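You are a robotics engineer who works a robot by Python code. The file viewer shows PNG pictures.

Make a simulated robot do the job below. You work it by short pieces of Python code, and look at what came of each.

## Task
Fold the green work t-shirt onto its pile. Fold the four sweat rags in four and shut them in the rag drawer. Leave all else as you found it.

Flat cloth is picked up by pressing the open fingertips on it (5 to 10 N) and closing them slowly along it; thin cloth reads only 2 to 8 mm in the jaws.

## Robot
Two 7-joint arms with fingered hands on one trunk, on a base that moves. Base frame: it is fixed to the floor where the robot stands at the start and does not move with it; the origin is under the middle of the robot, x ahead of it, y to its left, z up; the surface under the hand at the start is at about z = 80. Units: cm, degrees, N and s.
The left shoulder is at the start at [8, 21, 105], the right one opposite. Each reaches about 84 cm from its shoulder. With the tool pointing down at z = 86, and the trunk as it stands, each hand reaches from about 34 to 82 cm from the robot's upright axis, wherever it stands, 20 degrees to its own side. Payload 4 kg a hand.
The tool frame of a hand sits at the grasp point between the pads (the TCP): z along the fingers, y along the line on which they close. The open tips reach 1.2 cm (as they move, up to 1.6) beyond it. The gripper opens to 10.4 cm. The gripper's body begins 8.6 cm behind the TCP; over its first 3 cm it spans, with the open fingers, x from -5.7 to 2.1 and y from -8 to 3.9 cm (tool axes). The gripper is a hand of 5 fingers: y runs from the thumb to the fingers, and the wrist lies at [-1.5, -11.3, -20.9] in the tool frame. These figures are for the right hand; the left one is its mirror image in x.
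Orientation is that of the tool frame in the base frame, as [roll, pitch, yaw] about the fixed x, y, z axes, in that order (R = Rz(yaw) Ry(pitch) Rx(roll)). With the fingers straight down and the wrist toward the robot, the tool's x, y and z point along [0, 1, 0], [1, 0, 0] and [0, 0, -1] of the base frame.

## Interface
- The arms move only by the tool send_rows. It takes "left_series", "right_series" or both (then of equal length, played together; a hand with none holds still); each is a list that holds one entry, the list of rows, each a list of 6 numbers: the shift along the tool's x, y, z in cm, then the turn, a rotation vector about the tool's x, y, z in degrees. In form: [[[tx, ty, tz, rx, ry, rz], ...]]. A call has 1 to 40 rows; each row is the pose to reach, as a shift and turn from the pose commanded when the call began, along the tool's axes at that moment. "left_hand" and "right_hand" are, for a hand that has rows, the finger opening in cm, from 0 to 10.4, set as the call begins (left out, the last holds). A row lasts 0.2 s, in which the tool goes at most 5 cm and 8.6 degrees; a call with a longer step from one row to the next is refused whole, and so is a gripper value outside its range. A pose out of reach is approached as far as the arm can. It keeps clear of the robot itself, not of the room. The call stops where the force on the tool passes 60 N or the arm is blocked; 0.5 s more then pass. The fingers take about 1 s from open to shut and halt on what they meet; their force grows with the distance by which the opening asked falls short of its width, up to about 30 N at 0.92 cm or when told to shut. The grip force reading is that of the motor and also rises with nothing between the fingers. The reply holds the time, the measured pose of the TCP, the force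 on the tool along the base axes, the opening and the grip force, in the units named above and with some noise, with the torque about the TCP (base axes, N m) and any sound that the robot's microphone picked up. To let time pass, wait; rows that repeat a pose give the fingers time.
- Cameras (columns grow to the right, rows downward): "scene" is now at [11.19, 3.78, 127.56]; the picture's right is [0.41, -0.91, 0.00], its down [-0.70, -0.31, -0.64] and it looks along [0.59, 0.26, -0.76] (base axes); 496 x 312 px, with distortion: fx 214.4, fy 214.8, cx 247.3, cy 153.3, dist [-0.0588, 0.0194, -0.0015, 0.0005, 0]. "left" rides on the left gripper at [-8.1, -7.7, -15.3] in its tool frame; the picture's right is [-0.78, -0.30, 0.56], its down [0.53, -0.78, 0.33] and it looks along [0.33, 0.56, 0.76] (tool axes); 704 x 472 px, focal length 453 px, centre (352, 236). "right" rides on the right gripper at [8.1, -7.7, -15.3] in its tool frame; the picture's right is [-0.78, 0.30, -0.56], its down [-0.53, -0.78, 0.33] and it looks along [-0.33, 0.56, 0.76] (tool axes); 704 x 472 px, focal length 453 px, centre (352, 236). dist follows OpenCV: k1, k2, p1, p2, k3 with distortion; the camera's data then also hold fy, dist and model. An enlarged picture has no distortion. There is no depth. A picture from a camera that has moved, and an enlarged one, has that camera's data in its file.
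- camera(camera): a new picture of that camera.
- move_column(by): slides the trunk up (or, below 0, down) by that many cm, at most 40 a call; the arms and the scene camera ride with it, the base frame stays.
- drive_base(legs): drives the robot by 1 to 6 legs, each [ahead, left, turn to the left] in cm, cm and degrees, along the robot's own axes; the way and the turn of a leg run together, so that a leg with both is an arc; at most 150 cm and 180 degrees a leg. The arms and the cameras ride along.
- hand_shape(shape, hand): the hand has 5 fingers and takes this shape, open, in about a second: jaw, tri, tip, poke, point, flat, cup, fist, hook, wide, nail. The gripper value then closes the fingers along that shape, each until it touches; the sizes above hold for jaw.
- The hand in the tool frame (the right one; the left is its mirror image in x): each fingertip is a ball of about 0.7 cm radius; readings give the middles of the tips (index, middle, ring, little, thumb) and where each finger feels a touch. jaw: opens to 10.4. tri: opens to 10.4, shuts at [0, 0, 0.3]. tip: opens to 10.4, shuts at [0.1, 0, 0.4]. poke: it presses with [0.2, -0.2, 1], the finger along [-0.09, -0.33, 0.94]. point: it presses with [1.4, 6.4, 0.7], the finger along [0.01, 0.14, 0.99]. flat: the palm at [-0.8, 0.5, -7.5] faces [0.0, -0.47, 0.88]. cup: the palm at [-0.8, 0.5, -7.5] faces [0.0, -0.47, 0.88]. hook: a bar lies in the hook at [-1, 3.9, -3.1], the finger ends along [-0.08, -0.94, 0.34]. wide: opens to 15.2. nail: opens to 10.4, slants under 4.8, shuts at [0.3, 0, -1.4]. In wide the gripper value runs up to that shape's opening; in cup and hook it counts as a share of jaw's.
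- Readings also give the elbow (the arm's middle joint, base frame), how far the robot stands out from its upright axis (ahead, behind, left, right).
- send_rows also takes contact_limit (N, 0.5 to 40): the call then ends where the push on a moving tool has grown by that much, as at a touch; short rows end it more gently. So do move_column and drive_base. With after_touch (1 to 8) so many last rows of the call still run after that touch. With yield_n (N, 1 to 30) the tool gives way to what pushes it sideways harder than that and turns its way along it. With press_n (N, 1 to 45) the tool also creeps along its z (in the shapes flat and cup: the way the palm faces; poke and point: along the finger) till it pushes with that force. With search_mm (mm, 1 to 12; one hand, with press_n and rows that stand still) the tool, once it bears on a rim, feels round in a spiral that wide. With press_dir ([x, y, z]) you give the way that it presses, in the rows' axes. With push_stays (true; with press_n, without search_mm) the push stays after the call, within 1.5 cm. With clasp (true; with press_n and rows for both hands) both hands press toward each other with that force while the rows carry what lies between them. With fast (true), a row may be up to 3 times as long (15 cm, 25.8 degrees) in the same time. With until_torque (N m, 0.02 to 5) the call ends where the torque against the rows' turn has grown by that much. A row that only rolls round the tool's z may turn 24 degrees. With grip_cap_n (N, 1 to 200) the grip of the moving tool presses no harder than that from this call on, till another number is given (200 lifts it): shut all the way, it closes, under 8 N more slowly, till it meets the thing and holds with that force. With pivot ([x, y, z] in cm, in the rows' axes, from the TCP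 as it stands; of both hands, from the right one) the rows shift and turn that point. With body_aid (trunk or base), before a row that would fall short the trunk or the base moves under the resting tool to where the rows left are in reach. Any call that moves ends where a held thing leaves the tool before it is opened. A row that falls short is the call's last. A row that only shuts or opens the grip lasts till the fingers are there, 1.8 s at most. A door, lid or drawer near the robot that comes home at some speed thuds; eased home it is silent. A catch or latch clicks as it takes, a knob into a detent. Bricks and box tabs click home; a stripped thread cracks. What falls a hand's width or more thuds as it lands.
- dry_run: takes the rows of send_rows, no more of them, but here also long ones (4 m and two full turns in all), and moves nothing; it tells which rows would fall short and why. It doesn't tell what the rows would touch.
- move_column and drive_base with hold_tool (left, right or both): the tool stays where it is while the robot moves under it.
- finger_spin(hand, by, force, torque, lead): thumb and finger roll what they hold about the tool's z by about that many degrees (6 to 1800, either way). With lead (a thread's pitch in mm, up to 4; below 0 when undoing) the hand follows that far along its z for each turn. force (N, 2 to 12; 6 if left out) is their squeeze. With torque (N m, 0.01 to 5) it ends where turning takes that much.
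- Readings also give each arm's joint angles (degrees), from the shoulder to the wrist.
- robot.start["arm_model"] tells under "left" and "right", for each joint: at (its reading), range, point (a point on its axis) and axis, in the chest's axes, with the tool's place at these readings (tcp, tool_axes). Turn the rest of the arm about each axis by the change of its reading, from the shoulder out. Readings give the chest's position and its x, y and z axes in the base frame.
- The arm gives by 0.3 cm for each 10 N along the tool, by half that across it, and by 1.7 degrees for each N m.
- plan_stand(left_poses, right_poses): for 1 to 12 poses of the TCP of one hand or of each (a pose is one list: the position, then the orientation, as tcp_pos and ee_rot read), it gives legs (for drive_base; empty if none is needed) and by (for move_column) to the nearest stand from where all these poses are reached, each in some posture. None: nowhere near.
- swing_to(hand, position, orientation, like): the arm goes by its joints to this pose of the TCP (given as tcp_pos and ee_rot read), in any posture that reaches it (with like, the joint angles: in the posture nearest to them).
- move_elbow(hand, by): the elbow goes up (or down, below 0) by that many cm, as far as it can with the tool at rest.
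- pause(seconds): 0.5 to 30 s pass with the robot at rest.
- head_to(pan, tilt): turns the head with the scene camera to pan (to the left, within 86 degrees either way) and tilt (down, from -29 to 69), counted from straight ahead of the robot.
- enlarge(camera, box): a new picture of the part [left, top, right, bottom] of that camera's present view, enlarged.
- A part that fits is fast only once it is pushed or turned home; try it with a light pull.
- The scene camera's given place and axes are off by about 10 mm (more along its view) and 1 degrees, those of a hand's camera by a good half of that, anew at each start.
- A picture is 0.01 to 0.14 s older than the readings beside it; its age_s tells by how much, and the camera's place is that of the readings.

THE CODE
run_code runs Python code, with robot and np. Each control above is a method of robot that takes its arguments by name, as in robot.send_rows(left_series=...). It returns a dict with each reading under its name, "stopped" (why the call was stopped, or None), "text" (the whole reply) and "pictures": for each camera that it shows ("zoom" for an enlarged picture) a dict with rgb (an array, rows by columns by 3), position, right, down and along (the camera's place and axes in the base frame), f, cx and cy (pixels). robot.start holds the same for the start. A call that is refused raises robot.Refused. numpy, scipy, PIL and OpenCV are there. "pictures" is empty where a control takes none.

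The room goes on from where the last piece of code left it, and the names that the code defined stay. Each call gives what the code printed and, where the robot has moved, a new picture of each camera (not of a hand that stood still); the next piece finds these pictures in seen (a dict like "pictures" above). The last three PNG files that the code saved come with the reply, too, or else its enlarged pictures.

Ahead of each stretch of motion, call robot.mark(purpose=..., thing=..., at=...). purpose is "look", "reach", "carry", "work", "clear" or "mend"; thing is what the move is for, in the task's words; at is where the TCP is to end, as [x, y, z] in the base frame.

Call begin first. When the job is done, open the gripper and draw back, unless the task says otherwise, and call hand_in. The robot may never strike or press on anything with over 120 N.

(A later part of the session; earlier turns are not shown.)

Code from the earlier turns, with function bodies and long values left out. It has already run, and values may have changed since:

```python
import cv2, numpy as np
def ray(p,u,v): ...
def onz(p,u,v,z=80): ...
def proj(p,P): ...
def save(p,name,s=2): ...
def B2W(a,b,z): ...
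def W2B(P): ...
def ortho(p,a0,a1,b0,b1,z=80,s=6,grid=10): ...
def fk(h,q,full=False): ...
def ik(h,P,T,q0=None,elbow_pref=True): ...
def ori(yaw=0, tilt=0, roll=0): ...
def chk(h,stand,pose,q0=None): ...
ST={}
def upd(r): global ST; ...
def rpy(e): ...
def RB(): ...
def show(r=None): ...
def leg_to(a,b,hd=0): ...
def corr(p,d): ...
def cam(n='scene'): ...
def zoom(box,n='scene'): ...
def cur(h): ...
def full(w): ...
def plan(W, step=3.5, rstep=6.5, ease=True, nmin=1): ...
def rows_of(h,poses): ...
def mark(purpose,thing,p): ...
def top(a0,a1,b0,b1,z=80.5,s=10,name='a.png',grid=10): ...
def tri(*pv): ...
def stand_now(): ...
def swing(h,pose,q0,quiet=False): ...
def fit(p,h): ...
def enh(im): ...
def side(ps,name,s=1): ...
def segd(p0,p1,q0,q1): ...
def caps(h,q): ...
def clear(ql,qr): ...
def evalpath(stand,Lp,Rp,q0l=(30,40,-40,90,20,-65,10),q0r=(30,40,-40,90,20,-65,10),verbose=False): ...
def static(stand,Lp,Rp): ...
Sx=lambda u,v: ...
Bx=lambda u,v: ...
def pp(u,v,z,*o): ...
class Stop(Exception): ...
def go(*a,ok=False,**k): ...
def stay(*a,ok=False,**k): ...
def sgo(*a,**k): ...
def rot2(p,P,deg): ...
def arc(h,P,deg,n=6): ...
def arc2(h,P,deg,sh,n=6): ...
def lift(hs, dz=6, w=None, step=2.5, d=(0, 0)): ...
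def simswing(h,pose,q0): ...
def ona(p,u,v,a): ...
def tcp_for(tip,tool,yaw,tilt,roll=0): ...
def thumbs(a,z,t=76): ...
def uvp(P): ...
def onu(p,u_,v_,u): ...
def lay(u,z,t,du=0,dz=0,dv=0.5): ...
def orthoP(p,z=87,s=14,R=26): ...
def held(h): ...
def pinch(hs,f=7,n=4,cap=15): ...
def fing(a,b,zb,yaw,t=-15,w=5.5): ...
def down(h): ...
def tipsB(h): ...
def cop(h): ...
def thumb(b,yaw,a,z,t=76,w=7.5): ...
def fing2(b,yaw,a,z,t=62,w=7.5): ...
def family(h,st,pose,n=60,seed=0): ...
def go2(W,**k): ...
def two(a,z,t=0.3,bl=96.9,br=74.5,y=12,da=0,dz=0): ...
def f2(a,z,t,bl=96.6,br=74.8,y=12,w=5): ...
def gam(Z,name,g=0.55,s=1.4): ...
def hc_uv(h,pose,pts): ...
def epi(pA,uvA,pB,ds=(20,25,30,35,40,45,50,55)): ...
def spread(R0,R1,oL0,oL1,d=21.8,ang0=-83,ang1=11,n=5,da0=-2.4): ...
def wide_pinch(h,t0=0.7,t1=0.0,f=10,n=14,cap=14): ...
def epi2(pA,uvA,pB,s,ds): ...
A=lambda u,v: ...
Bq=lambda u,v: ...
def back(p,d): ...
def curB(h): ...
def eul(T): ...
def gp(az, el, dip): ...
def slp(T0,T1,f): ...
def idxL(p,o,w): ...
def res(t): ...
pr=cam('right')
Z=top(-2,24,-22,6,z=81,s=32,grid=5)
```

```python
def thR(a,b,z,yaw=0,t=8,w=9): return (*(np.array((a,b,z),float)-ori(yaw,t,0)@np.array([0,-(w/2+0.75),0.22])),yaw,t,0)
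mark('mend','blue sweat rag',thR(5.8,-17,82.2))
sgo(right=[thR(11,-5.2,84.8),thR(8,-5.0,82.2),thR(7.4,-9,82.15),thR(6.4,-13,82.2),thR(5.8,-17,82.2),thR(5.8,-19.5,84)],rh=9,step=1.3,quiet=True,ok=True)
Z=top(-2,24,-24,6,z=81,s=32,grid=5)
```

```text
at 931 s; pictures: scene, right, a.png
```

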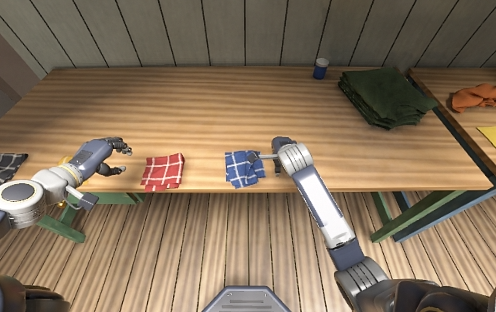

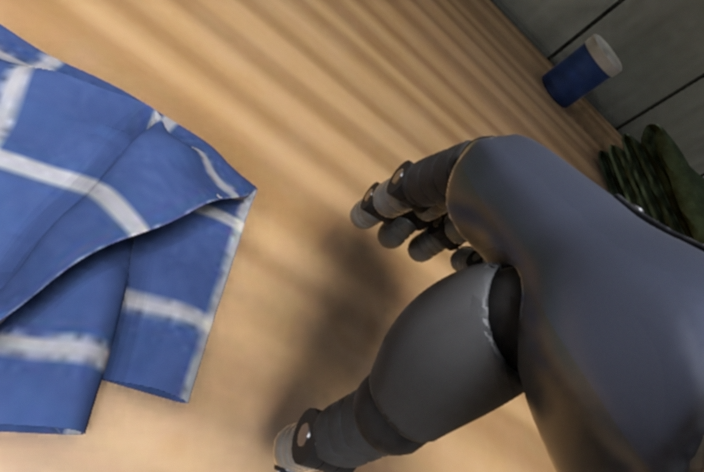

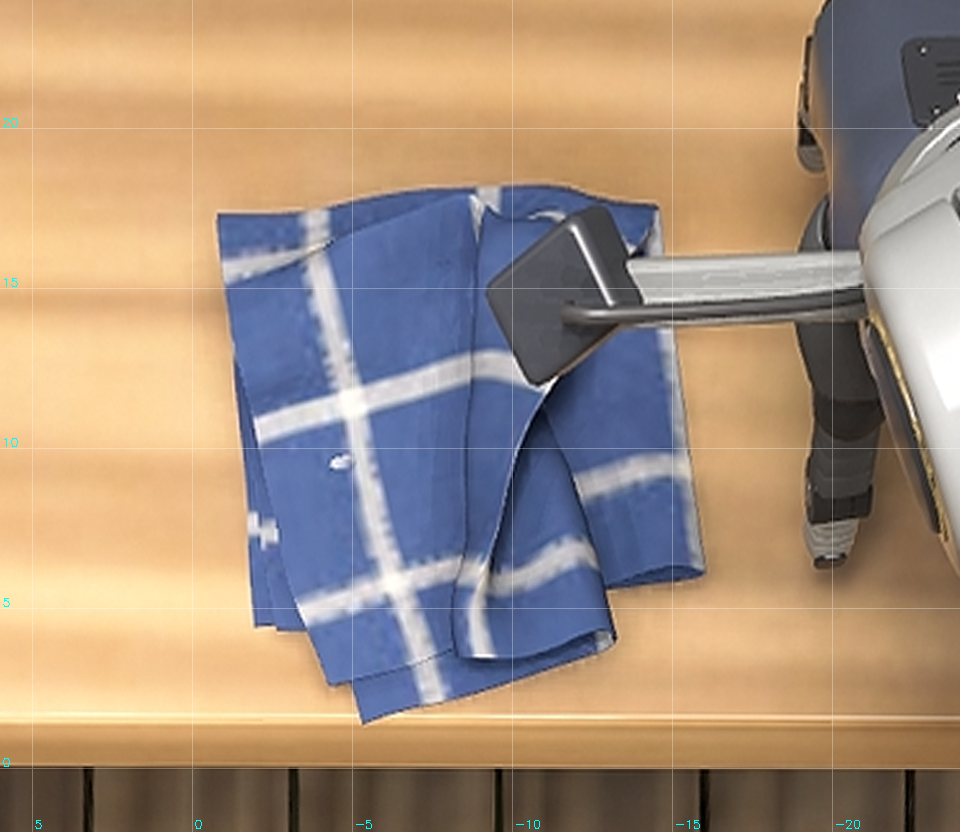

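```python
pr=cam('right')
def o2uv(Z,a,b,z): return proj(Z,[B2W(a,b,z)])[0]
def px2ab(x,y,a1=24,b1=6,s=32): return a1-y/s,b1-x/s
for n,(xy,r_) in dict(botcorner=((705,574),(188,401)),fold1corner=((612,646),(83,432)),fold1stripe=((590,552),(106,352)),edgestripe=((550,385),(143,229)),fold2stripe=((472,366),(95,187)),tuck=((475,198),(157,113)),botstripe=((686,465),(208,322))).items():
    print(n,np.round(tri((pr,r_),(Z,o2uv(Z,*px2ab(*xy),81))),1))
```

```text
botcorner [  7.  -16.2  79.5   0. ]
fold1corner [  4.5 -13.2  79.7   0. ]
fold1stripe [  7.  -12.4  80.5   0. ]
edgestripe [ 11.6 -11.1  81.6   0.1]
fold2stripe [12.  -8.7 81.9  0.1]
tuck [15.8 -8.9 83.4  0. ]
botstripe [ 10.5 -15.5  79.4   0.1]
at 931 s; pictures: none, as the robot has not moved
```

```python
mark('mend','blue sweat rag',(8,-9.5,82))
sgo(right=[(10,-15,87,45,4,0),(7.8,-9.6,85.5,90,0.3,0),(7.8,-9.6,83.2,90,0.3,0)],rh=3.6,step=2.5,rstep=8,quiet=True,ok=True)
print(tipsB('right'))
Z=zoom([215,143,275,195]);pr=cam('right');Zr=zoom([200,200,480,470],'right');side([Zr,Z],'a.png',1.3)
```

```text
[[  7.1  -7.   82.8]
 [  8.8  -7.   82.9]
 [ 10.4  -7.   83.2]
 [ 12.1  -6.8  84.4]
 [  7.8 -12.1  82.9]]
x offsets [   0  704 1200]
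at 935 s; pictures: scene, right, a.png
```

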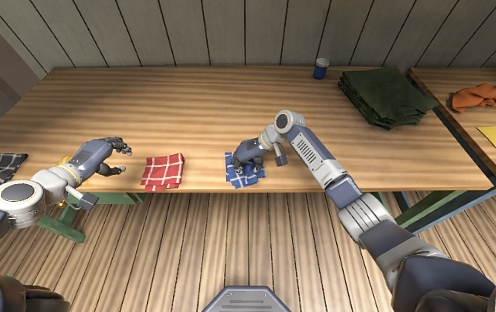

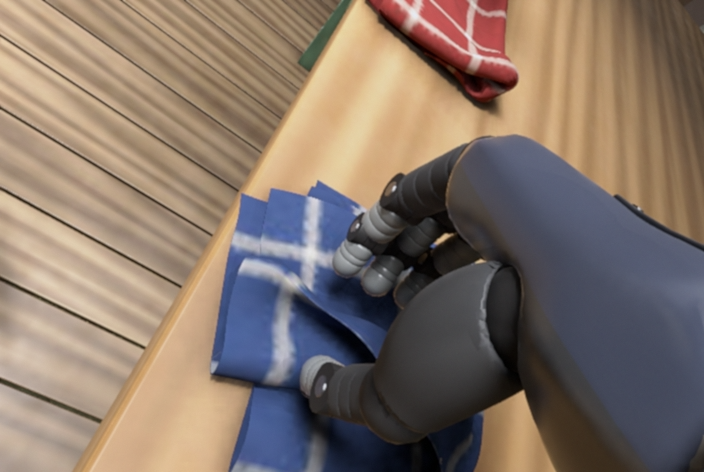

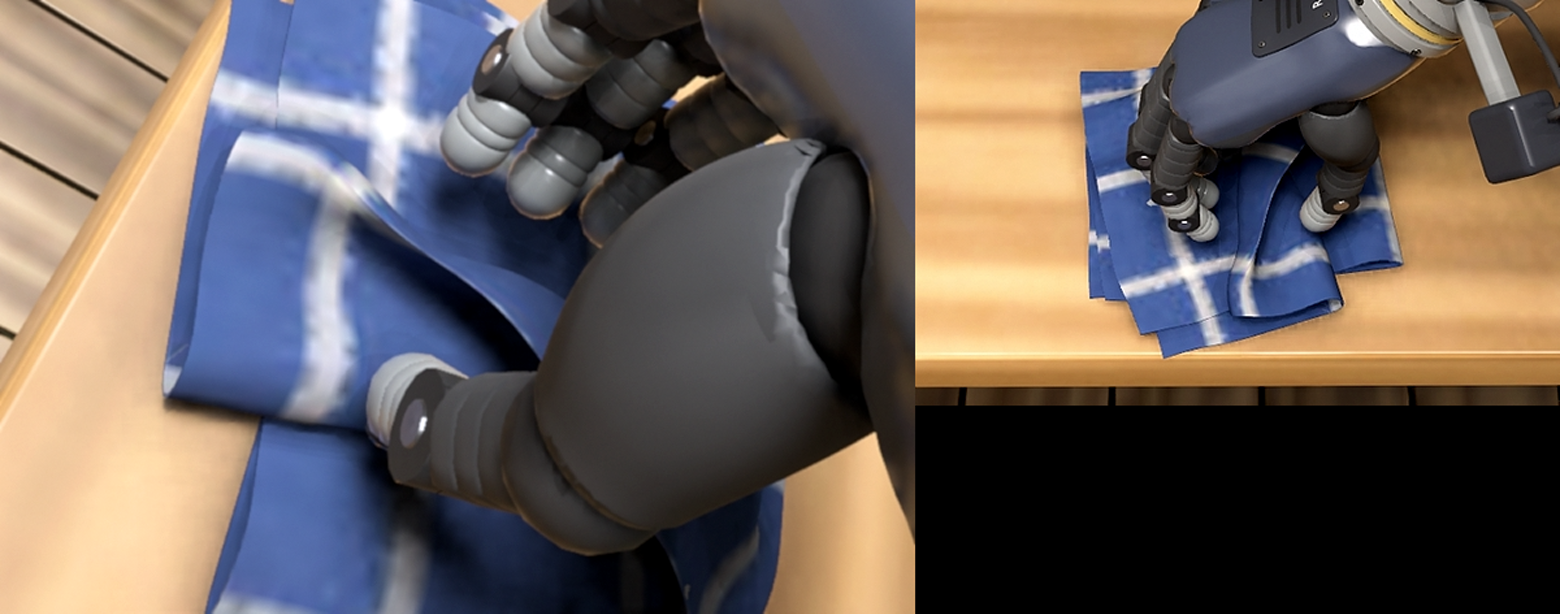

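```python
go(right=[(7.8,-9.3,82.0,90,0.3,0)],step=1.2,quiet=True)
stay(['right'],6,w=0,grip_cap_n=7.5,quiet=True,ok=True)
print(held('right'),ST['right_grasp_force'])
Z=zoom([215,143,275,195]);Zr=zoom([200,200,480,470],'right');side([Zr,Z],'a.png',1.3)
```

```text
1.13 7.8
x offsets [   0  704 1200]
at 939 s; pictures: scene, right, a.png
```

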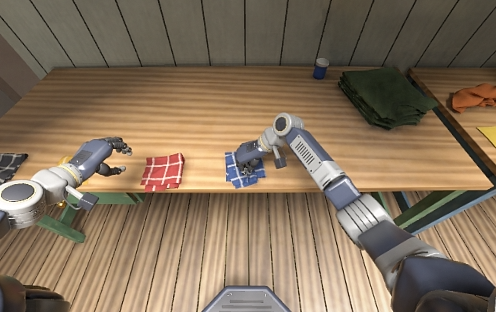

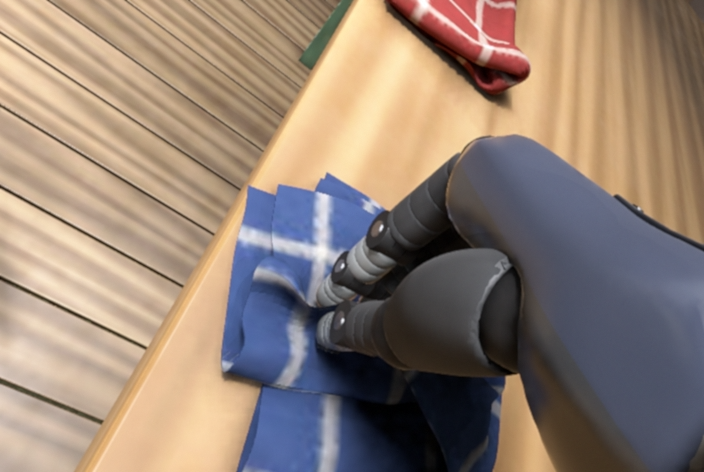

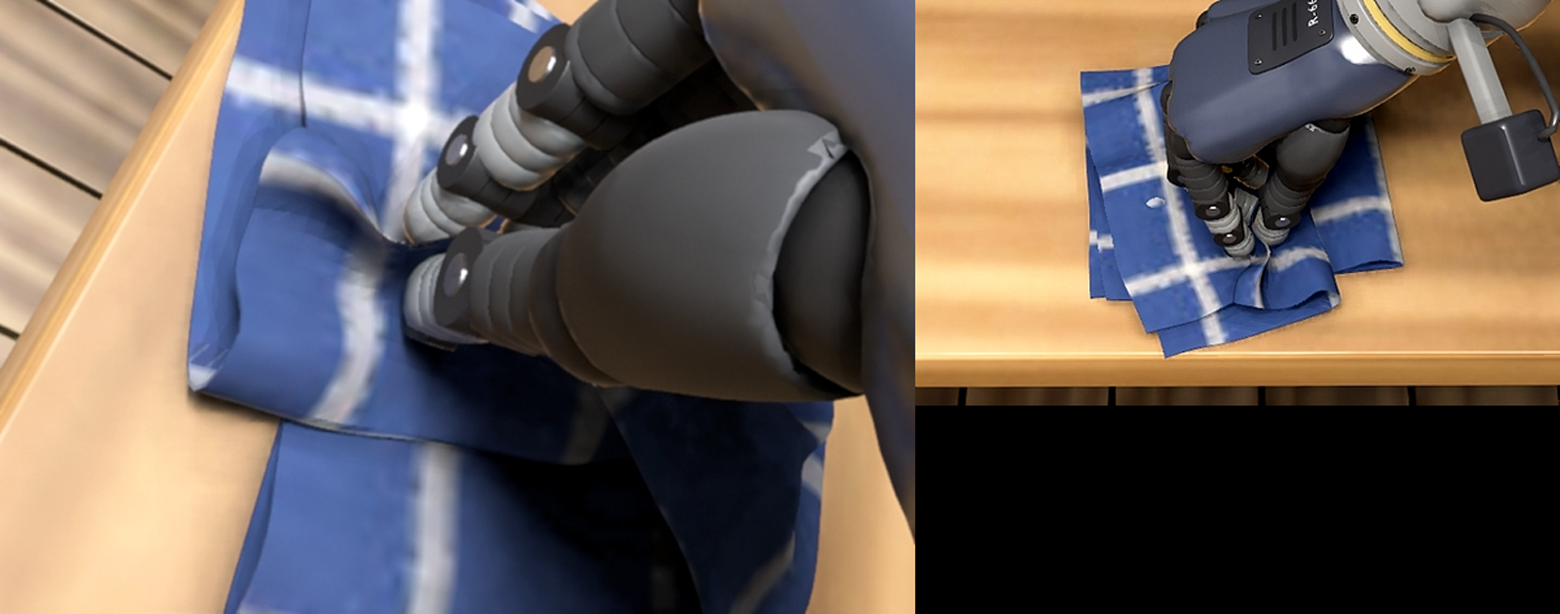

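```python
mark('mend','blue sweat rag',(10.6,-15,82))
sgo(right=[(8.5,-10.8,84.4,90,4,0),(9.8,-13.3,84.4,92,14,0),(10.8,-15.0,82.6,93,24,0)],step=1.2,quiet=True,ok=True)
print(held('right'))
Z=top(-2,24,-24,6,z=80.5,s=32,grid=5)
```

```text
1.14
at 941 s; pictures: scene, right, a.png
```

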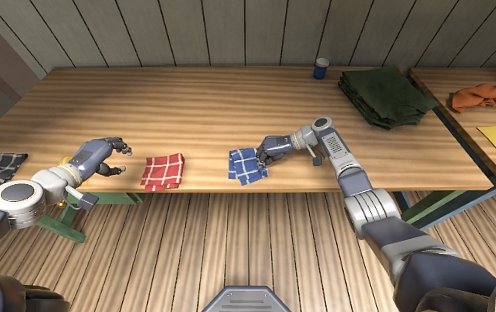

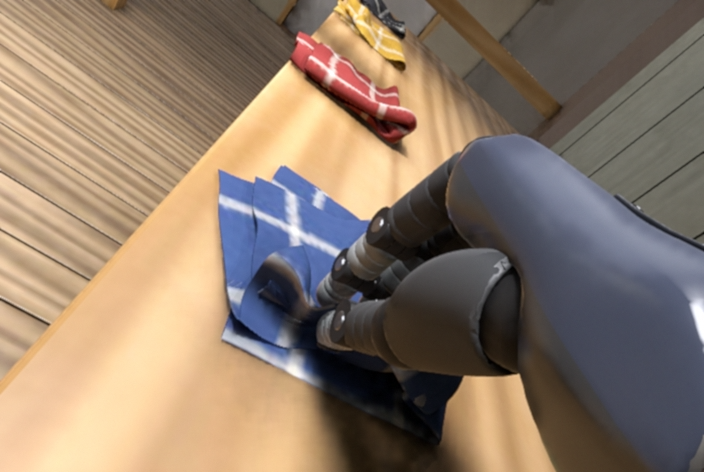

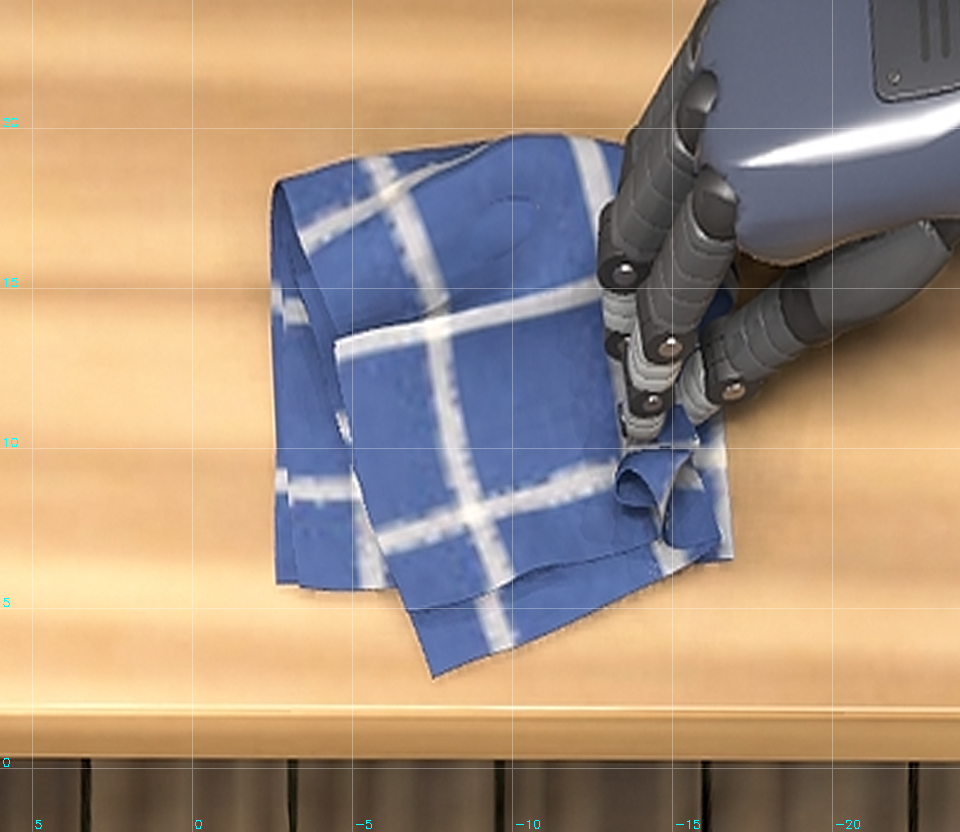

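```python
Z=zoom([240,158,280,190]);Zr=zoom([190,210,370,390],'right');gam(Z,'a.png',0.7,2);gam(Zr,'b.png',0.6,1.4)
```

```text
at 945 s; pictures: a.png, b.png
```

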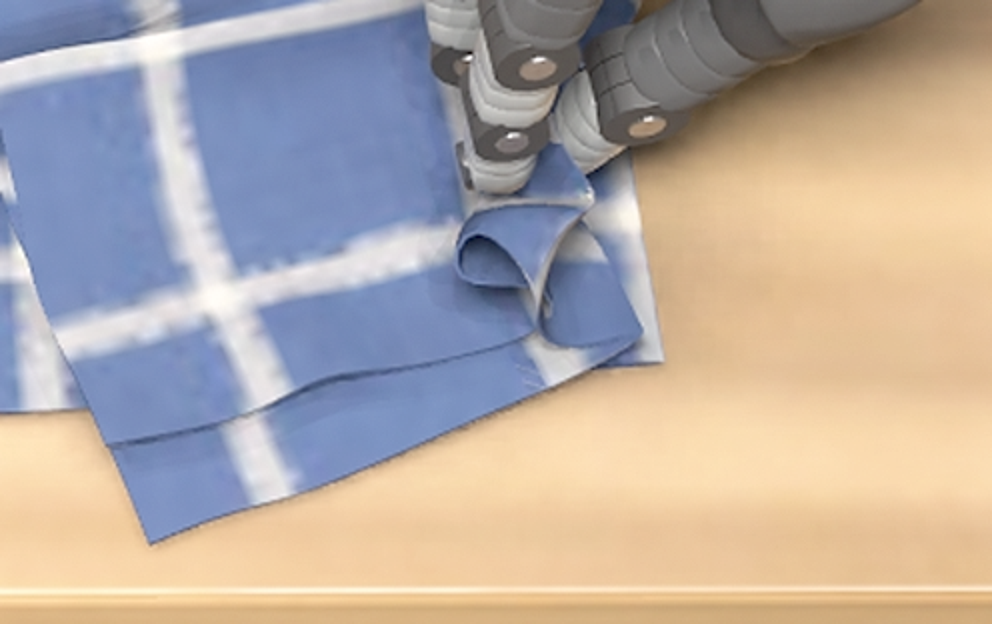

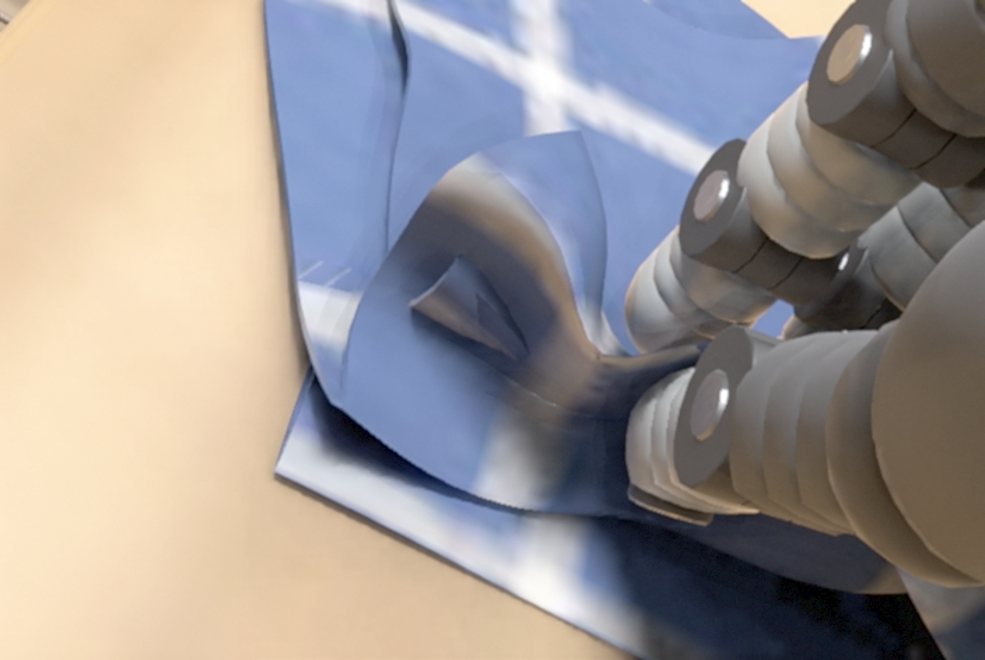

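```python
oL=(-15,-2,-25)
def iL(a,b,z,o=oL): return (*(np.array((a,b,z),float)-ori(*o)@np.array([-0.6,0.5,0.4])),*o)
Lp=[(2,8,92,-15,12,-12),iL(4.6,-8.3,85),iL(4.6,-8.3,81.4)]
cr=tuple(curB('right'))
print(evalpath(stand_now(),[tuple(curB('left'))]+Lp+[iL(5,-4,81)],[cr]*5,ST['left_joint angles'],ST['right_joint angles']))
mark('mend','blue sweat rag',Lp[-1])
sgo(left=Lp,lh=0,step=3,quiet=True,ok=True)
print(tipsB('left'))
Z=top(-2,24,-24,6,z=80.2,s=32,grid=5);Zl=zoom([250,220,480,420],'left');gam(Zl,'b.png',0.8,1.2)
```

```text
[0.  7.4 3.8 5.8]
[[ 4.7 -8.5 81.5]
 [ 4.7 -6.9 80.7]
 [ 4.9 -5.1 80.6]
 [ 5.7 -3.6 81. ]
 [ 4.2 -7.8 81.4]]
at 951 s; pictures: scene, left, a.png, b.png
```

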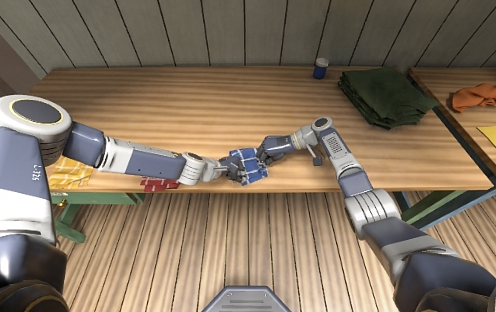

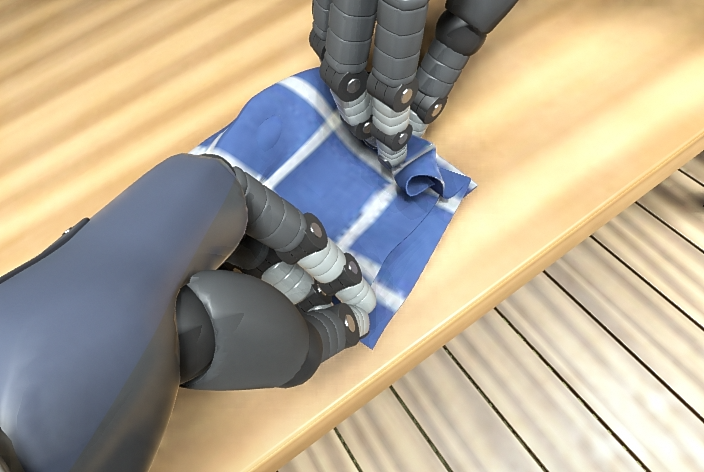

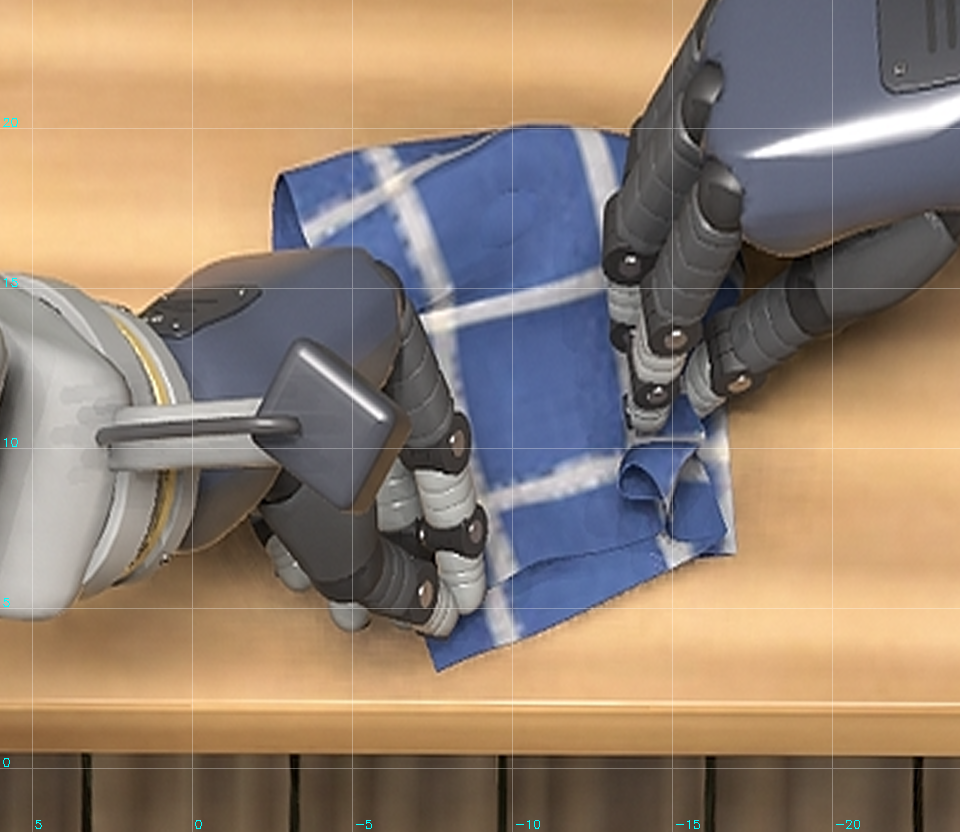

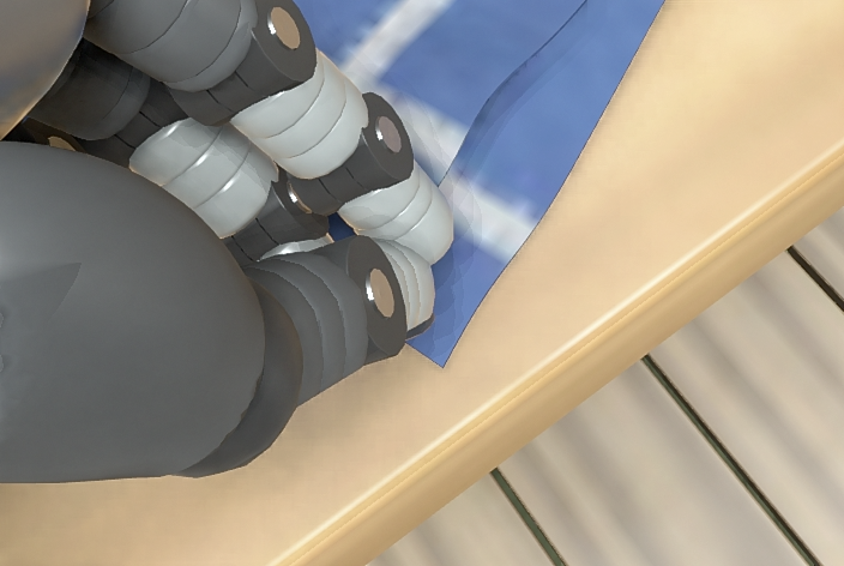

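```python
oL=(5,0,-3)
print(evalpath(stand_now(),[iL(4.9,-10,81.6,oL),iL(5.3,-6,80.7,oL)],[cr]*2,ST['left_joint angles'],ST['right_joint angles']))
sgo(left=[iL(4.8,-9.2,82.0,(-5,-1,-14)),iL(4.95,-10.1,81.3,oL)],step=1.2,quiet=True,ok=True)
stay(['left'],3,press_n=4,quiet=True,ok=True);print(tipsB('left'),cop('left'))
c=curB('left')
go(left=[(c[0]+0.3,c[1]+4.3,c[2],*c[3:])],step=0.6,press_n=4,quiet=True,ok=True)
print(tipsB('left'),ST['right_wrist_force'],ST['left_wrist_force'],held('right'))
Z=top(-2,24,-24,6,z=80.2,s=32,grid=5);Zl=zoom([250,120,560,420],'left');gam(Zl,'b.png',0.8,1.2)
```

```text
[ 0.  12.2  2.4  5.8]
[[  5.1 -10.2  80.8]
 [  4.1  -8.4  80.8]
 [  4.   -6.8  80.9]
 [  4.1  -5.3  82.2]
 [  4.3  -9.6  80.9]] (array([0.3, 0.1]), np.float64(3.2))
[[ 5.4 -5.9 80.7]
 [ 4.4 -4.1 80.7]
 [ 4.2 -2.5 80.8]
 [ 4.3 -0.9 82.1]
 [ 4.5 -5.3 80.9]] [-1.0, 1.5, -0.2] [1.2, -2.0, 3.3] 1.13
at 961 s; pictures: scene, left, a.png, b.png
```

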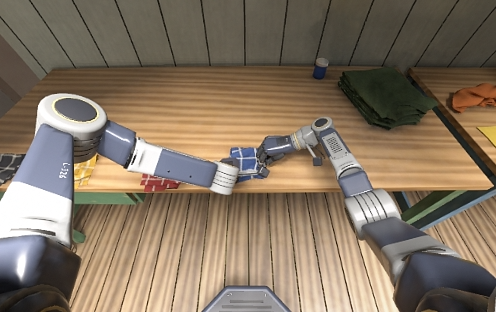

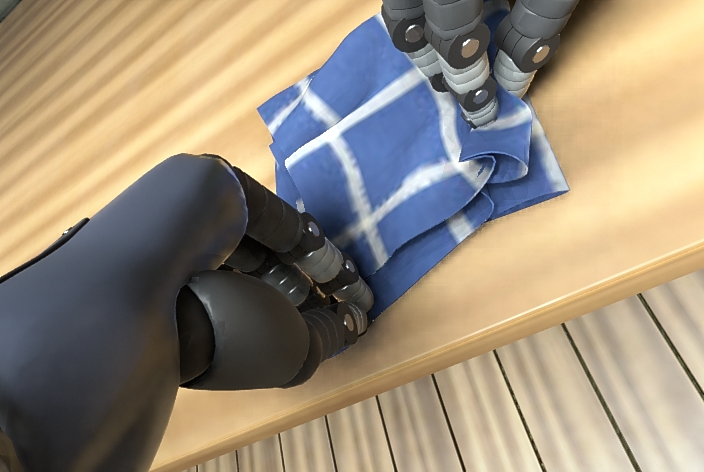

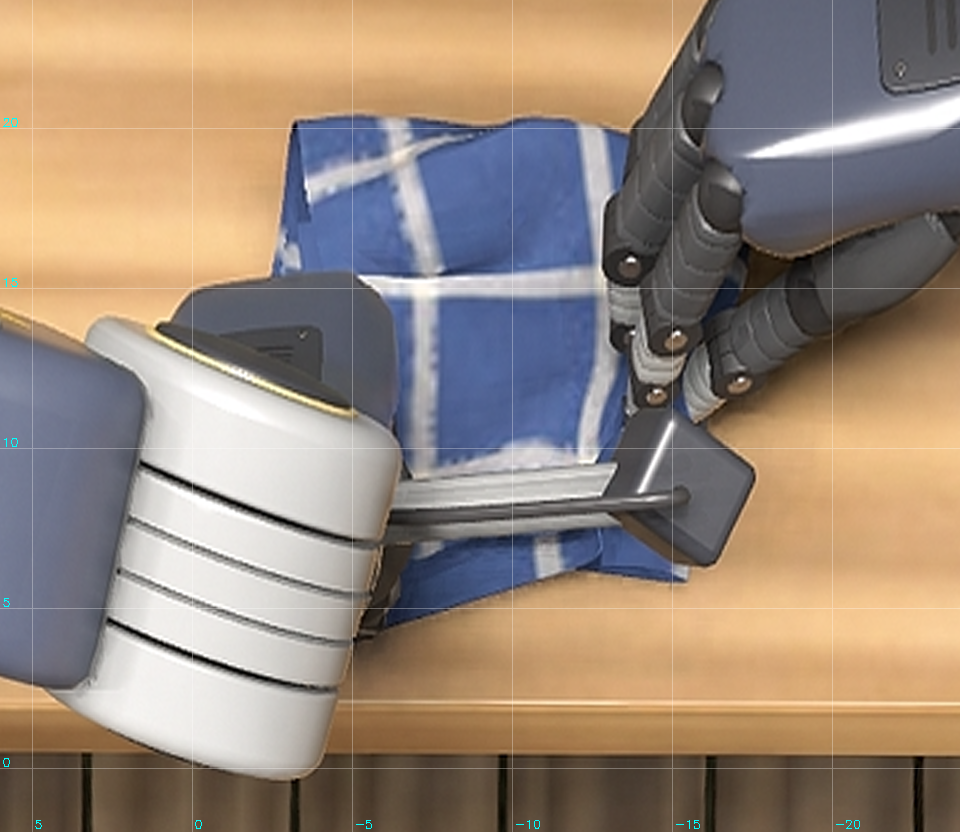

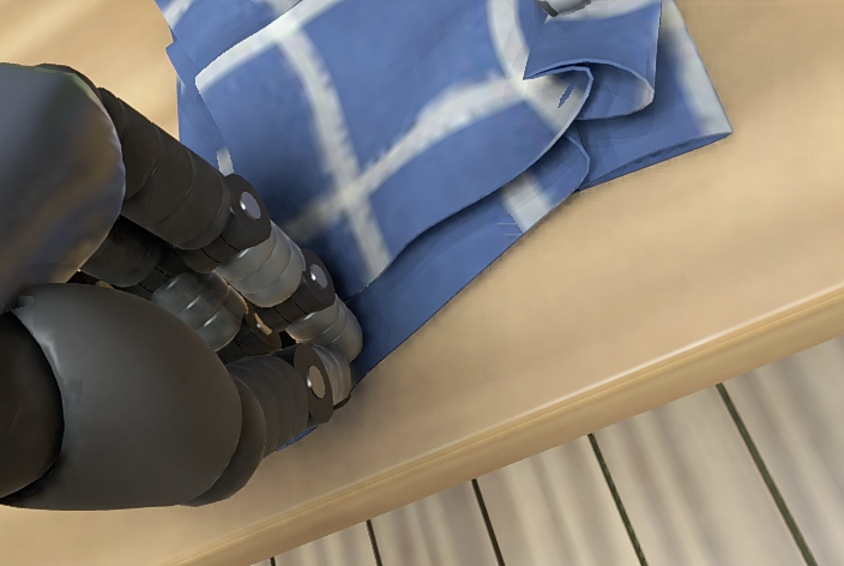

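```python
mark('clear','blue sweat rag',(10,-24,92))
go(right=[(10.2,-15.6,82.4,93,28,0)],step=0.6,quiet=True,ok=True)
stay(['right'],3,w=3,quiet=True,ok=True)
sgo(right=[(10,-17.5,84,93,28,0),(8,-24,91,70,25,0)],step=2,quiet=True,ok=True)
c=curB('left')
sgo(left=[(c[0],c[1],c[2]+3,*c[3:]),(0,8,92,-10,15,0)],step=2.5,quiet=True,ok=True)
Z=top(-2,24,-24,6,z=80.3,s=32,grid=5);Z2_=zoom([215,140,280,190]);gam(Z2_,'b.png',0.8,2)
```

```text
at 970 s; pictures: scene, right, left, a.png, b.png
```

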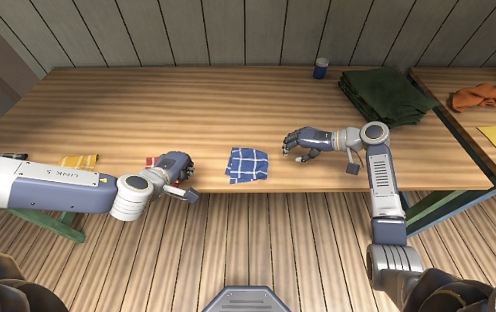

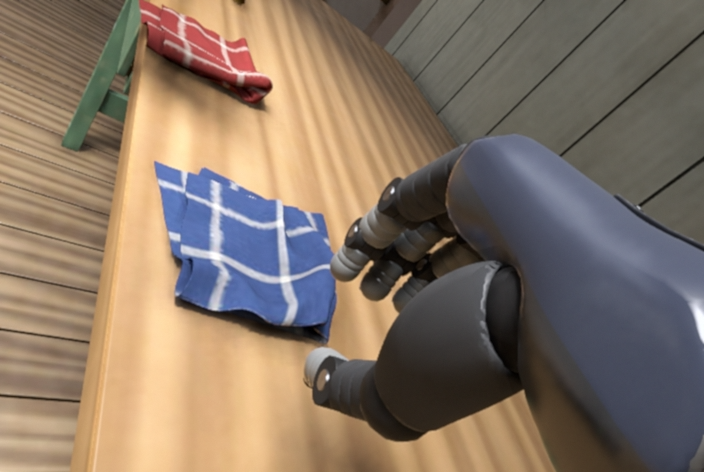

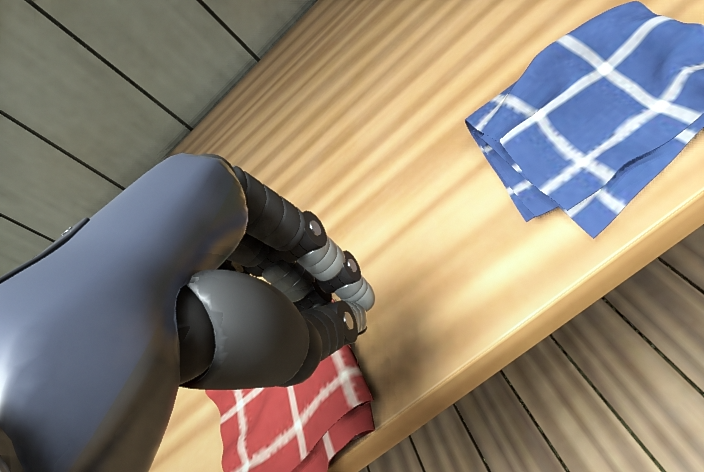

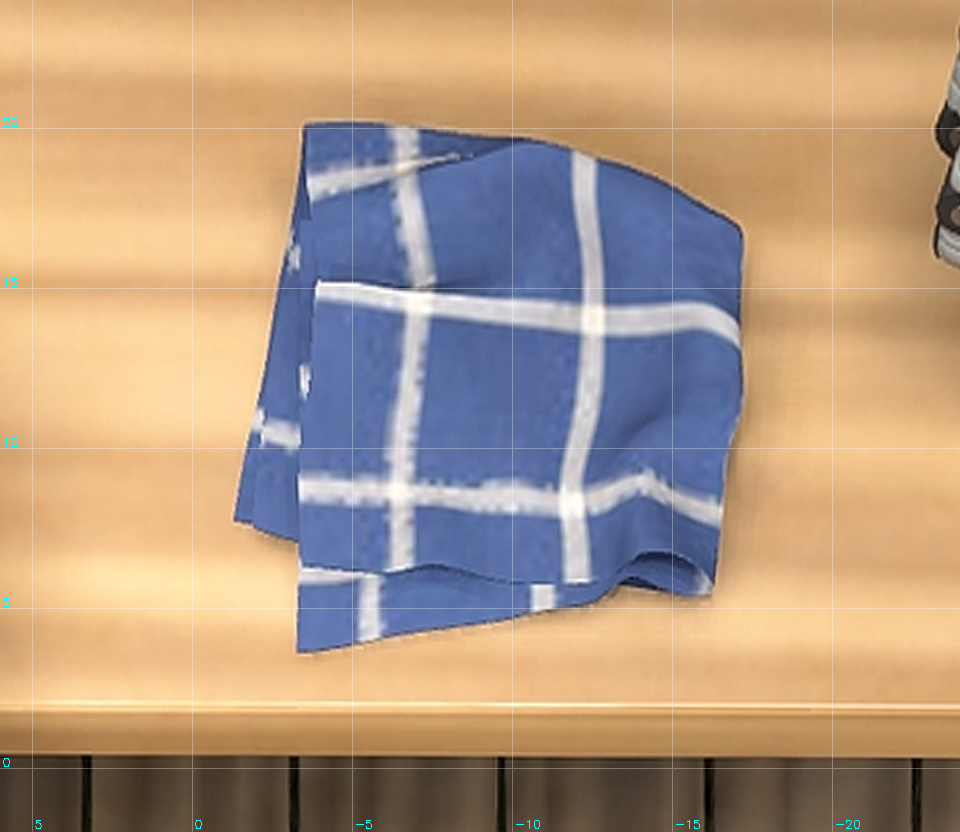

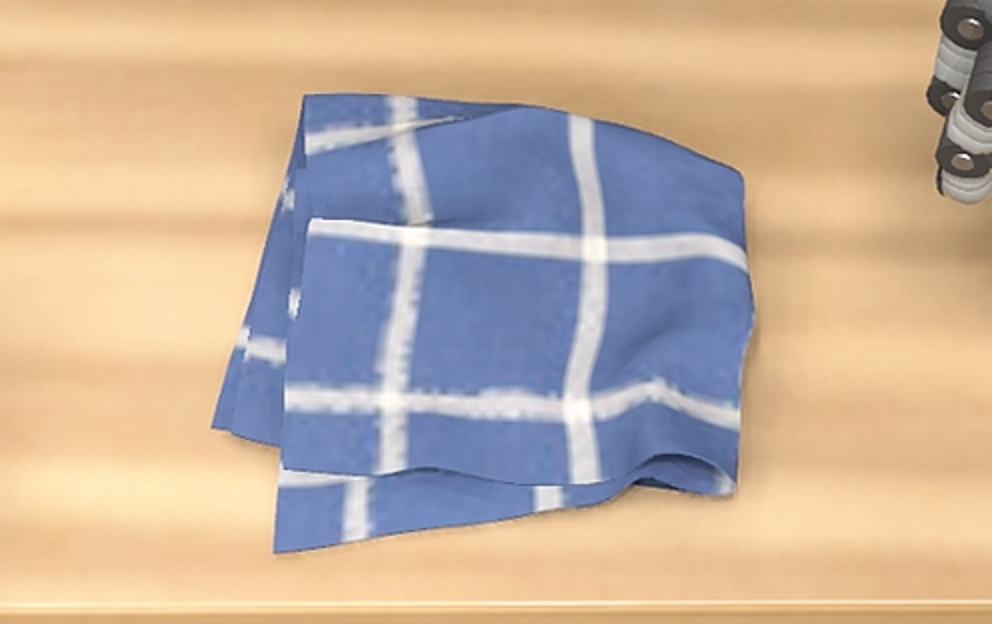

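```python
print({k:ST[k] for k in ST if 'stand' in k or 'out' in k}, ST['left_joint angles'])
K=np.array((0.3,64.1,69))
for st in[(-60,44,0,116),(-60,44,0,110),(-60,40,0,104),(-64,44,0,110)]:
  for o in[(90,-15,-55),(90,-20,-40),(80,-10,-60),(-90,15,50),(-75,0,50),(0,45,0)]:
    Lp=[(K[0]-d,K[1],K[2],*o) for d in(6,0,10,20,28)]
    print(st,o,evalpath(st,Lp,None),evalpath(st,Lp,None,q0l=ST['left_joint angles']))
```

```text
{'stands out': [60.1, 27.0, 52.4, 38.7], "left joints allow a turn about the tool's z of": [10.0, -110.0], "right joints allow a turn about the tool's z of": [160.0, -110.0], 'right hand out of reach, approached as far as the arm can': 'row 1 (row 1: joint 4 at its end (1 is at the shoulder); short by 1.5 cm and 4.0 degrees)'} [50.7, 97.0, -132.0, 122.0, 2.6, -50.3, 112.6]
(-60, 44, 0, 116) (90, -15, -55) [ 0.2  0.  99.   0.2] [ 7.7  0.  99.   5.8]
(-60, 44, 0, 116) (90, -20, -40) [ 0.  24.3 99.  -0.4] [ 4.   0.  99.   5.8]
(-60, 44, 0, 116) (80, -10, -60) [ 1.7  0.  99.   2.2] [ 9.4  0.  99.   5.8]
(-60, 44, 0, 116) (-90, 15, 50) [ 0.   2.3 99.  -2.5] [ 0.   0.4 99.   5.8]
(-60, 44, 0, 116) (-75, 0, 50) [ 0.   8.1 99.  -5.9] [ 4.7  0.  99.   5.8]
(-60, 44, 0, 116) (0, 45, 0) [ 0.  24.3 99.   3.6] [12.3  0.  99.   5.8]
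(-60, 44, 0, 110) (90, -15, -55) [ 0.  15.  99.  -0.8] [ 6.4  0.  99.   5.8]
(-60, 44, 0, 110) (90, -20, -40) [ 0.  21.7 99.   0.2] [ 2.7  0.  99.   5.8]
(-60, 44, 0, 110) (80, -10, -60) [ 0.4  0.  99.  -3.3] [ 8.1  0.  99.   5.8]
(-60, 44, 0, 110) (-90, 15, 50) [ 0.   7.1 99.  -3.4] [ 4.3  0.  99.   5.8]
(-60, 44, 0, 110) (-75, 0, 50) [ 0.  17.4 99.  -6.1] [ 3.5  0.  99.   5.8]
(-60, 44, 0, 110) (0, 45, 0) [ 0.  17.5 99.   3.5] [11.2  0.  99.   5.8]
(-60, 40, 0, 104) (90, -15, -55) [ 0.  11.4 99.  -0.6] [ 5.4  0.  99.   5.8]
(-60, 40, 0, 104) (90, -20, -40) [ 0.  13.1 99.   0.1] [ 1.4  0.  99.   5.8]
(-60, 40, 0, 104) (80, -10, -60) [ 0.  10.8 99.  -0.7] [ 7.3  0.  99.   5.8]
(-60, 40, 0, 104) (-90, 15, 50) [ 0.  0. 99.  1.] [ 0.   0.  99.   5.8]
(-60, 40, 0, 104) (-75, 0, 50) [  0.   21.7  99.  -10.2] [ 1.6  0.  99.   5.8]
(-60, 40, 0, 104) (0, 45, 0) [ 0.  16.9 99.  -4.3] [ 9.   0.  99.   5.8]
(-64, 44, 0, 110) (90, -15, -55) [ 0.  25.4 99.  -0.5] [ 3.9  0.  99.   5.8]
(-64, 44, 0, 110) (90, -20, -40) [ 0.  28.5 99.   0.8] [ 0.1  0.  99.   5.8]
(-64, 44, 0, 110) (80, -10, -60) [ 0.  10.8 99.   0.1] [ 5.6  0.  99.   5.8]
(-64, 44, 0, 110) (-90, 15, 50) [ 0.  13.4 99.  -0.5] [ 0.   8.2 99.   5.8]
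(-64, 44, 0, 110) (-75, 0, 50) [ 0. 21. 99. -9.] [ 0.9  0.  99.   5.8]
(-64, 44, 0, 110) (0, 45, 0) [ 0.  24.5 99.   4. ] [ 8.3  0.  99.   5.8]
at 970 s; pictures: none, as the robot has not moved
```

```python
for st in[(-55,32,0,115),(-55,36,0,112),(-57,32,0,110)]:
  for o in[(90,-20,-40),(90,-10,-45),(-90,10,50),(-80,10,50),(0,55,0),(0,65,0)]:
    Lp=[(K[0]-d,K[1],K[2],*o) for d in(6,0,10,20,28)]
    print(st,o,evalpath(st,Lp,None),evalpath(st,Lp,None,q0l=ST['left_joint angles']))
st=(-55,34,0,114)
for o in[(90,-20,-40),(-90,10,50),(0,55,0)]:
    evalpath(st,[(K[0]-d,K[1],K[2],*o) for d in(6,0,14,28)],None,verbose=True)
```

```text
(-55, 32, 0, 115) (90, -20, -40) [ 0.  22.3 99.  -3.7] [ 6.4  0.  99.   5.8]
(-55, 32, 0, 115) (90, -10, -45) [ 0.  18.3 99.  -2.2] [ 8.2  0.  99.   5.8]
(-55, 32, 0, 115) (-90, 10, 50) [ 0.   0.  99.   3.9] [ 1.3  0.  99.   5.8]
(-55, 32, 0, 115) (-80, 10, 50) [ 0.   0.  99.   0.1] [ 3.6  0.  99.   5.8]
(-55, 32, 0, 115) (0, 55, 0) [ 0.  36.2 99.  -3.6] [12.2  0.  99.   5.8]
(-55, 32, 0, 115) (0, 65, 0) [ 0.  23.9 99.  -4.3] [ 9.7  0.  99.   5.8]
(-55, 36, 0, 112) (90, -20, -40) [ 0.  15.5 99.  -2.5] [ 6.3  0.  99.   5.8]
(-55, 36, 0, 112) (90, -10, -45) [ 0.  12.  99.  -2.1] [ 8.   0.  99.   5.8]
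(-55, 36, 0, 112) (-90, 10, 50) [ 0.   0.  99.  -0.5] [ 2.1  0.  99.   5.8]
(-55, 36, 0, 112) (-80, 10, 50) [ 0.   1.7 99.  -4. ] [ 8.9  0.  99.   5.8]
(-55, 36, 0, 112) (0, 55, 0) [ 0.  23.2 99.   0.6] [16.4  0.  99.   5.8]
(-55, 36, 0, 112) (0, 65, 0) [ 0.  29.9 99.  -0.9] [11.3  0.  99.   5.8]
(-57, 32, 0, 110) (90, -20, -40) [ 0.  24.9 99.  -3.9] [ 3.9  0.  99.   5.8]
(-57, 32, 0, 110) (90, -10, -45) [ 0.  18.4 99.  -2.4] [ 5.7  0.  99.   5.8]
(-57, 32, 0, 110) (-90, 10, 50) [ 0.  0. 99.  4.] [ 0.   0.  99.   5.8]
(-57, 32, 0, 110) (-80, 10, 50) [ 0.   0.  99.   0.5] [ 6.1  0.  99.   5.8]
(-57, 32, 0, 110) (0, 55, 0) [ 0.  30.8 99.  -9.6] [13.9  0.  99.   5.8]
(-57, 32, 0, 110) (0, 65, 0) [ 0.  34.7 99.  -4.7] [11.2  0.  99.   5.8]
left [ -5.7  64.1  69.   90.  -20.  -40. ] [ 46.  -5. -30.  94. -12. -47.  84.] e 0.0 el [-51.  52.  84.]
left [  0.3  64.1  69.   90.  -20.  -40. ] [ 39.   8. -33.  83. -12. -50.  96.] e 0.0 el [-46.  57.  84.]
left [-13.7  64.1  69.   90.  -20.  -40. ] [ 37. -20. -12. 105.  -5. -42.  72.] e 0.0 el [-57.  48.  87.]
left [-27.7  64.1  69.   90.  -20.  -40. ] [ 18. -47.  11. 115.  13. -26.  65.] e 0.0 el [-69.  47.  95.]
left [ -5.7  64.1  69.  -90.   10.   50. ] [  56.   18.  -23.   63.   71.  -86. -157.] e 0.0 el [-43.  62.  85.]
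left [  0.3  64.1  69.  -90.   10.   50. ] [  47.   28.  -22.   50.   76.  -79. -157.] e 0.0 el [-39.  65.  87.]
left [-13.7  64.1  69.  -90.   10.   50. ] [  62.    7.  -13.   76.   64.  -98. -161.] e 0.0 el [-47.  56.  84.]
left [-27.7  64.1  69.  -90.   10.   50. ] [  20.  -10.   47.   88.   64. -114. -172.] e 0.0 el [-53.  51.  85.]
left [-5.7 64.1 69.   0.  55.   0. ] [ 27.  -8.   4.  69. -47.  43.  40.] e 0.0 el [-53.  52.  85.]
left [ 0.3 64.1 69.   0.  55.   0. ] [ 23.   1.   1.  61. -42.  38.  36.] e 0.0 el [-48.  54.  84.]
left [-13.7  64.1  69.    0.   55.    0. ] [ 23. -20.  13.  76. -47.  50.  42.] e 0.0 el [-58.  50.  87.]
left [-27.7  64.1  69.    0.   55.    0. ] [ 22. -36.  24.  79. -44.  68.  41.] e 0.0 el [-65.  47.  91.]
at 970 s; pictures: none, as the robot has not moved
```

```python
for st in[(-61,38,0,110),(-59,38,0,108),(-59,40,0,112)]:
    print(st,'knob',evalpath(st,[(K[0]-d,K[1],K[2],90,-20,-40) for d in(6,0,14,28)],None),
      'R',evalpath(st,None,[(-13,46,90,0,0,0),(-13,46,65,0,0,0),(-13,46,90,0,0,0),(9,21,81,0,0,0),(9,21,90,0,0,0),(-13,58,90,10,0,0),(-13,58,65,10,0,0)]),
      'L',evalpath(st,[(9,55.6,81,0,0,0),(9,55.6,90,0,0,0),(-13,70,90,0,0,0),(-13,70,65,0,0,0)],None))
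```

```text
(-61, 38, 0, 110) knob [ 0.  25.4 99.   0.4] R [ 0.   5.3 99.   6. ] L [ 0.  10.2 99.   5.8]
(-59, 38, 0, 108) knob [ 0.  20.1 99.   0.3] R [ 0.   0.  99.   5.3] L [ 0.   5.  99.   5.8]
(-59, 40, 0, 112) knob [ 0.  21.1 99.   0.8] R [ 0.   4.3 99.   6.2] L [ 0.  10.2 99.   5.6]
at 970 s; pictures: none, as the robot has not moved
```

```python
PB=(12.8,-9.4)
mark('reach','blue sweat rag',(*PB,81))
sgo(right=[(11,-16,90,30,10,0),(*PB,86,-3,0.6,0),(*PB,82.3,-3,0.6,0)],left=[(-1,14,95,-10,15,0),(-2,19,98,-10,15,0),(-2,22,100,-10,15,0)],rh=7,step=3,rstep=8,quiet=True,ok=True)
stay(['right'],5,press_n=9,quiet=True);print(curB('right'),cop('right'),tipsB('right'))
Z=top(-2,24,-24,6,z=80.5,s=32,grid=5)
```

```text
[13.12 -9.32 81.02 -3.05  0.4   0.  ] (array([-0.1, -2.4]), np.float64(9.9)) [[ 17.4  -9.   80.7]
 [ 17.1 -10.6  80.6]
 [ 17.2 -12.3  81.1]
 [ 17.  -13.7  82.3]
 [  8.7  -9.1  80.6]]
at 977 s; pictures: scene, right, left, a.png
```

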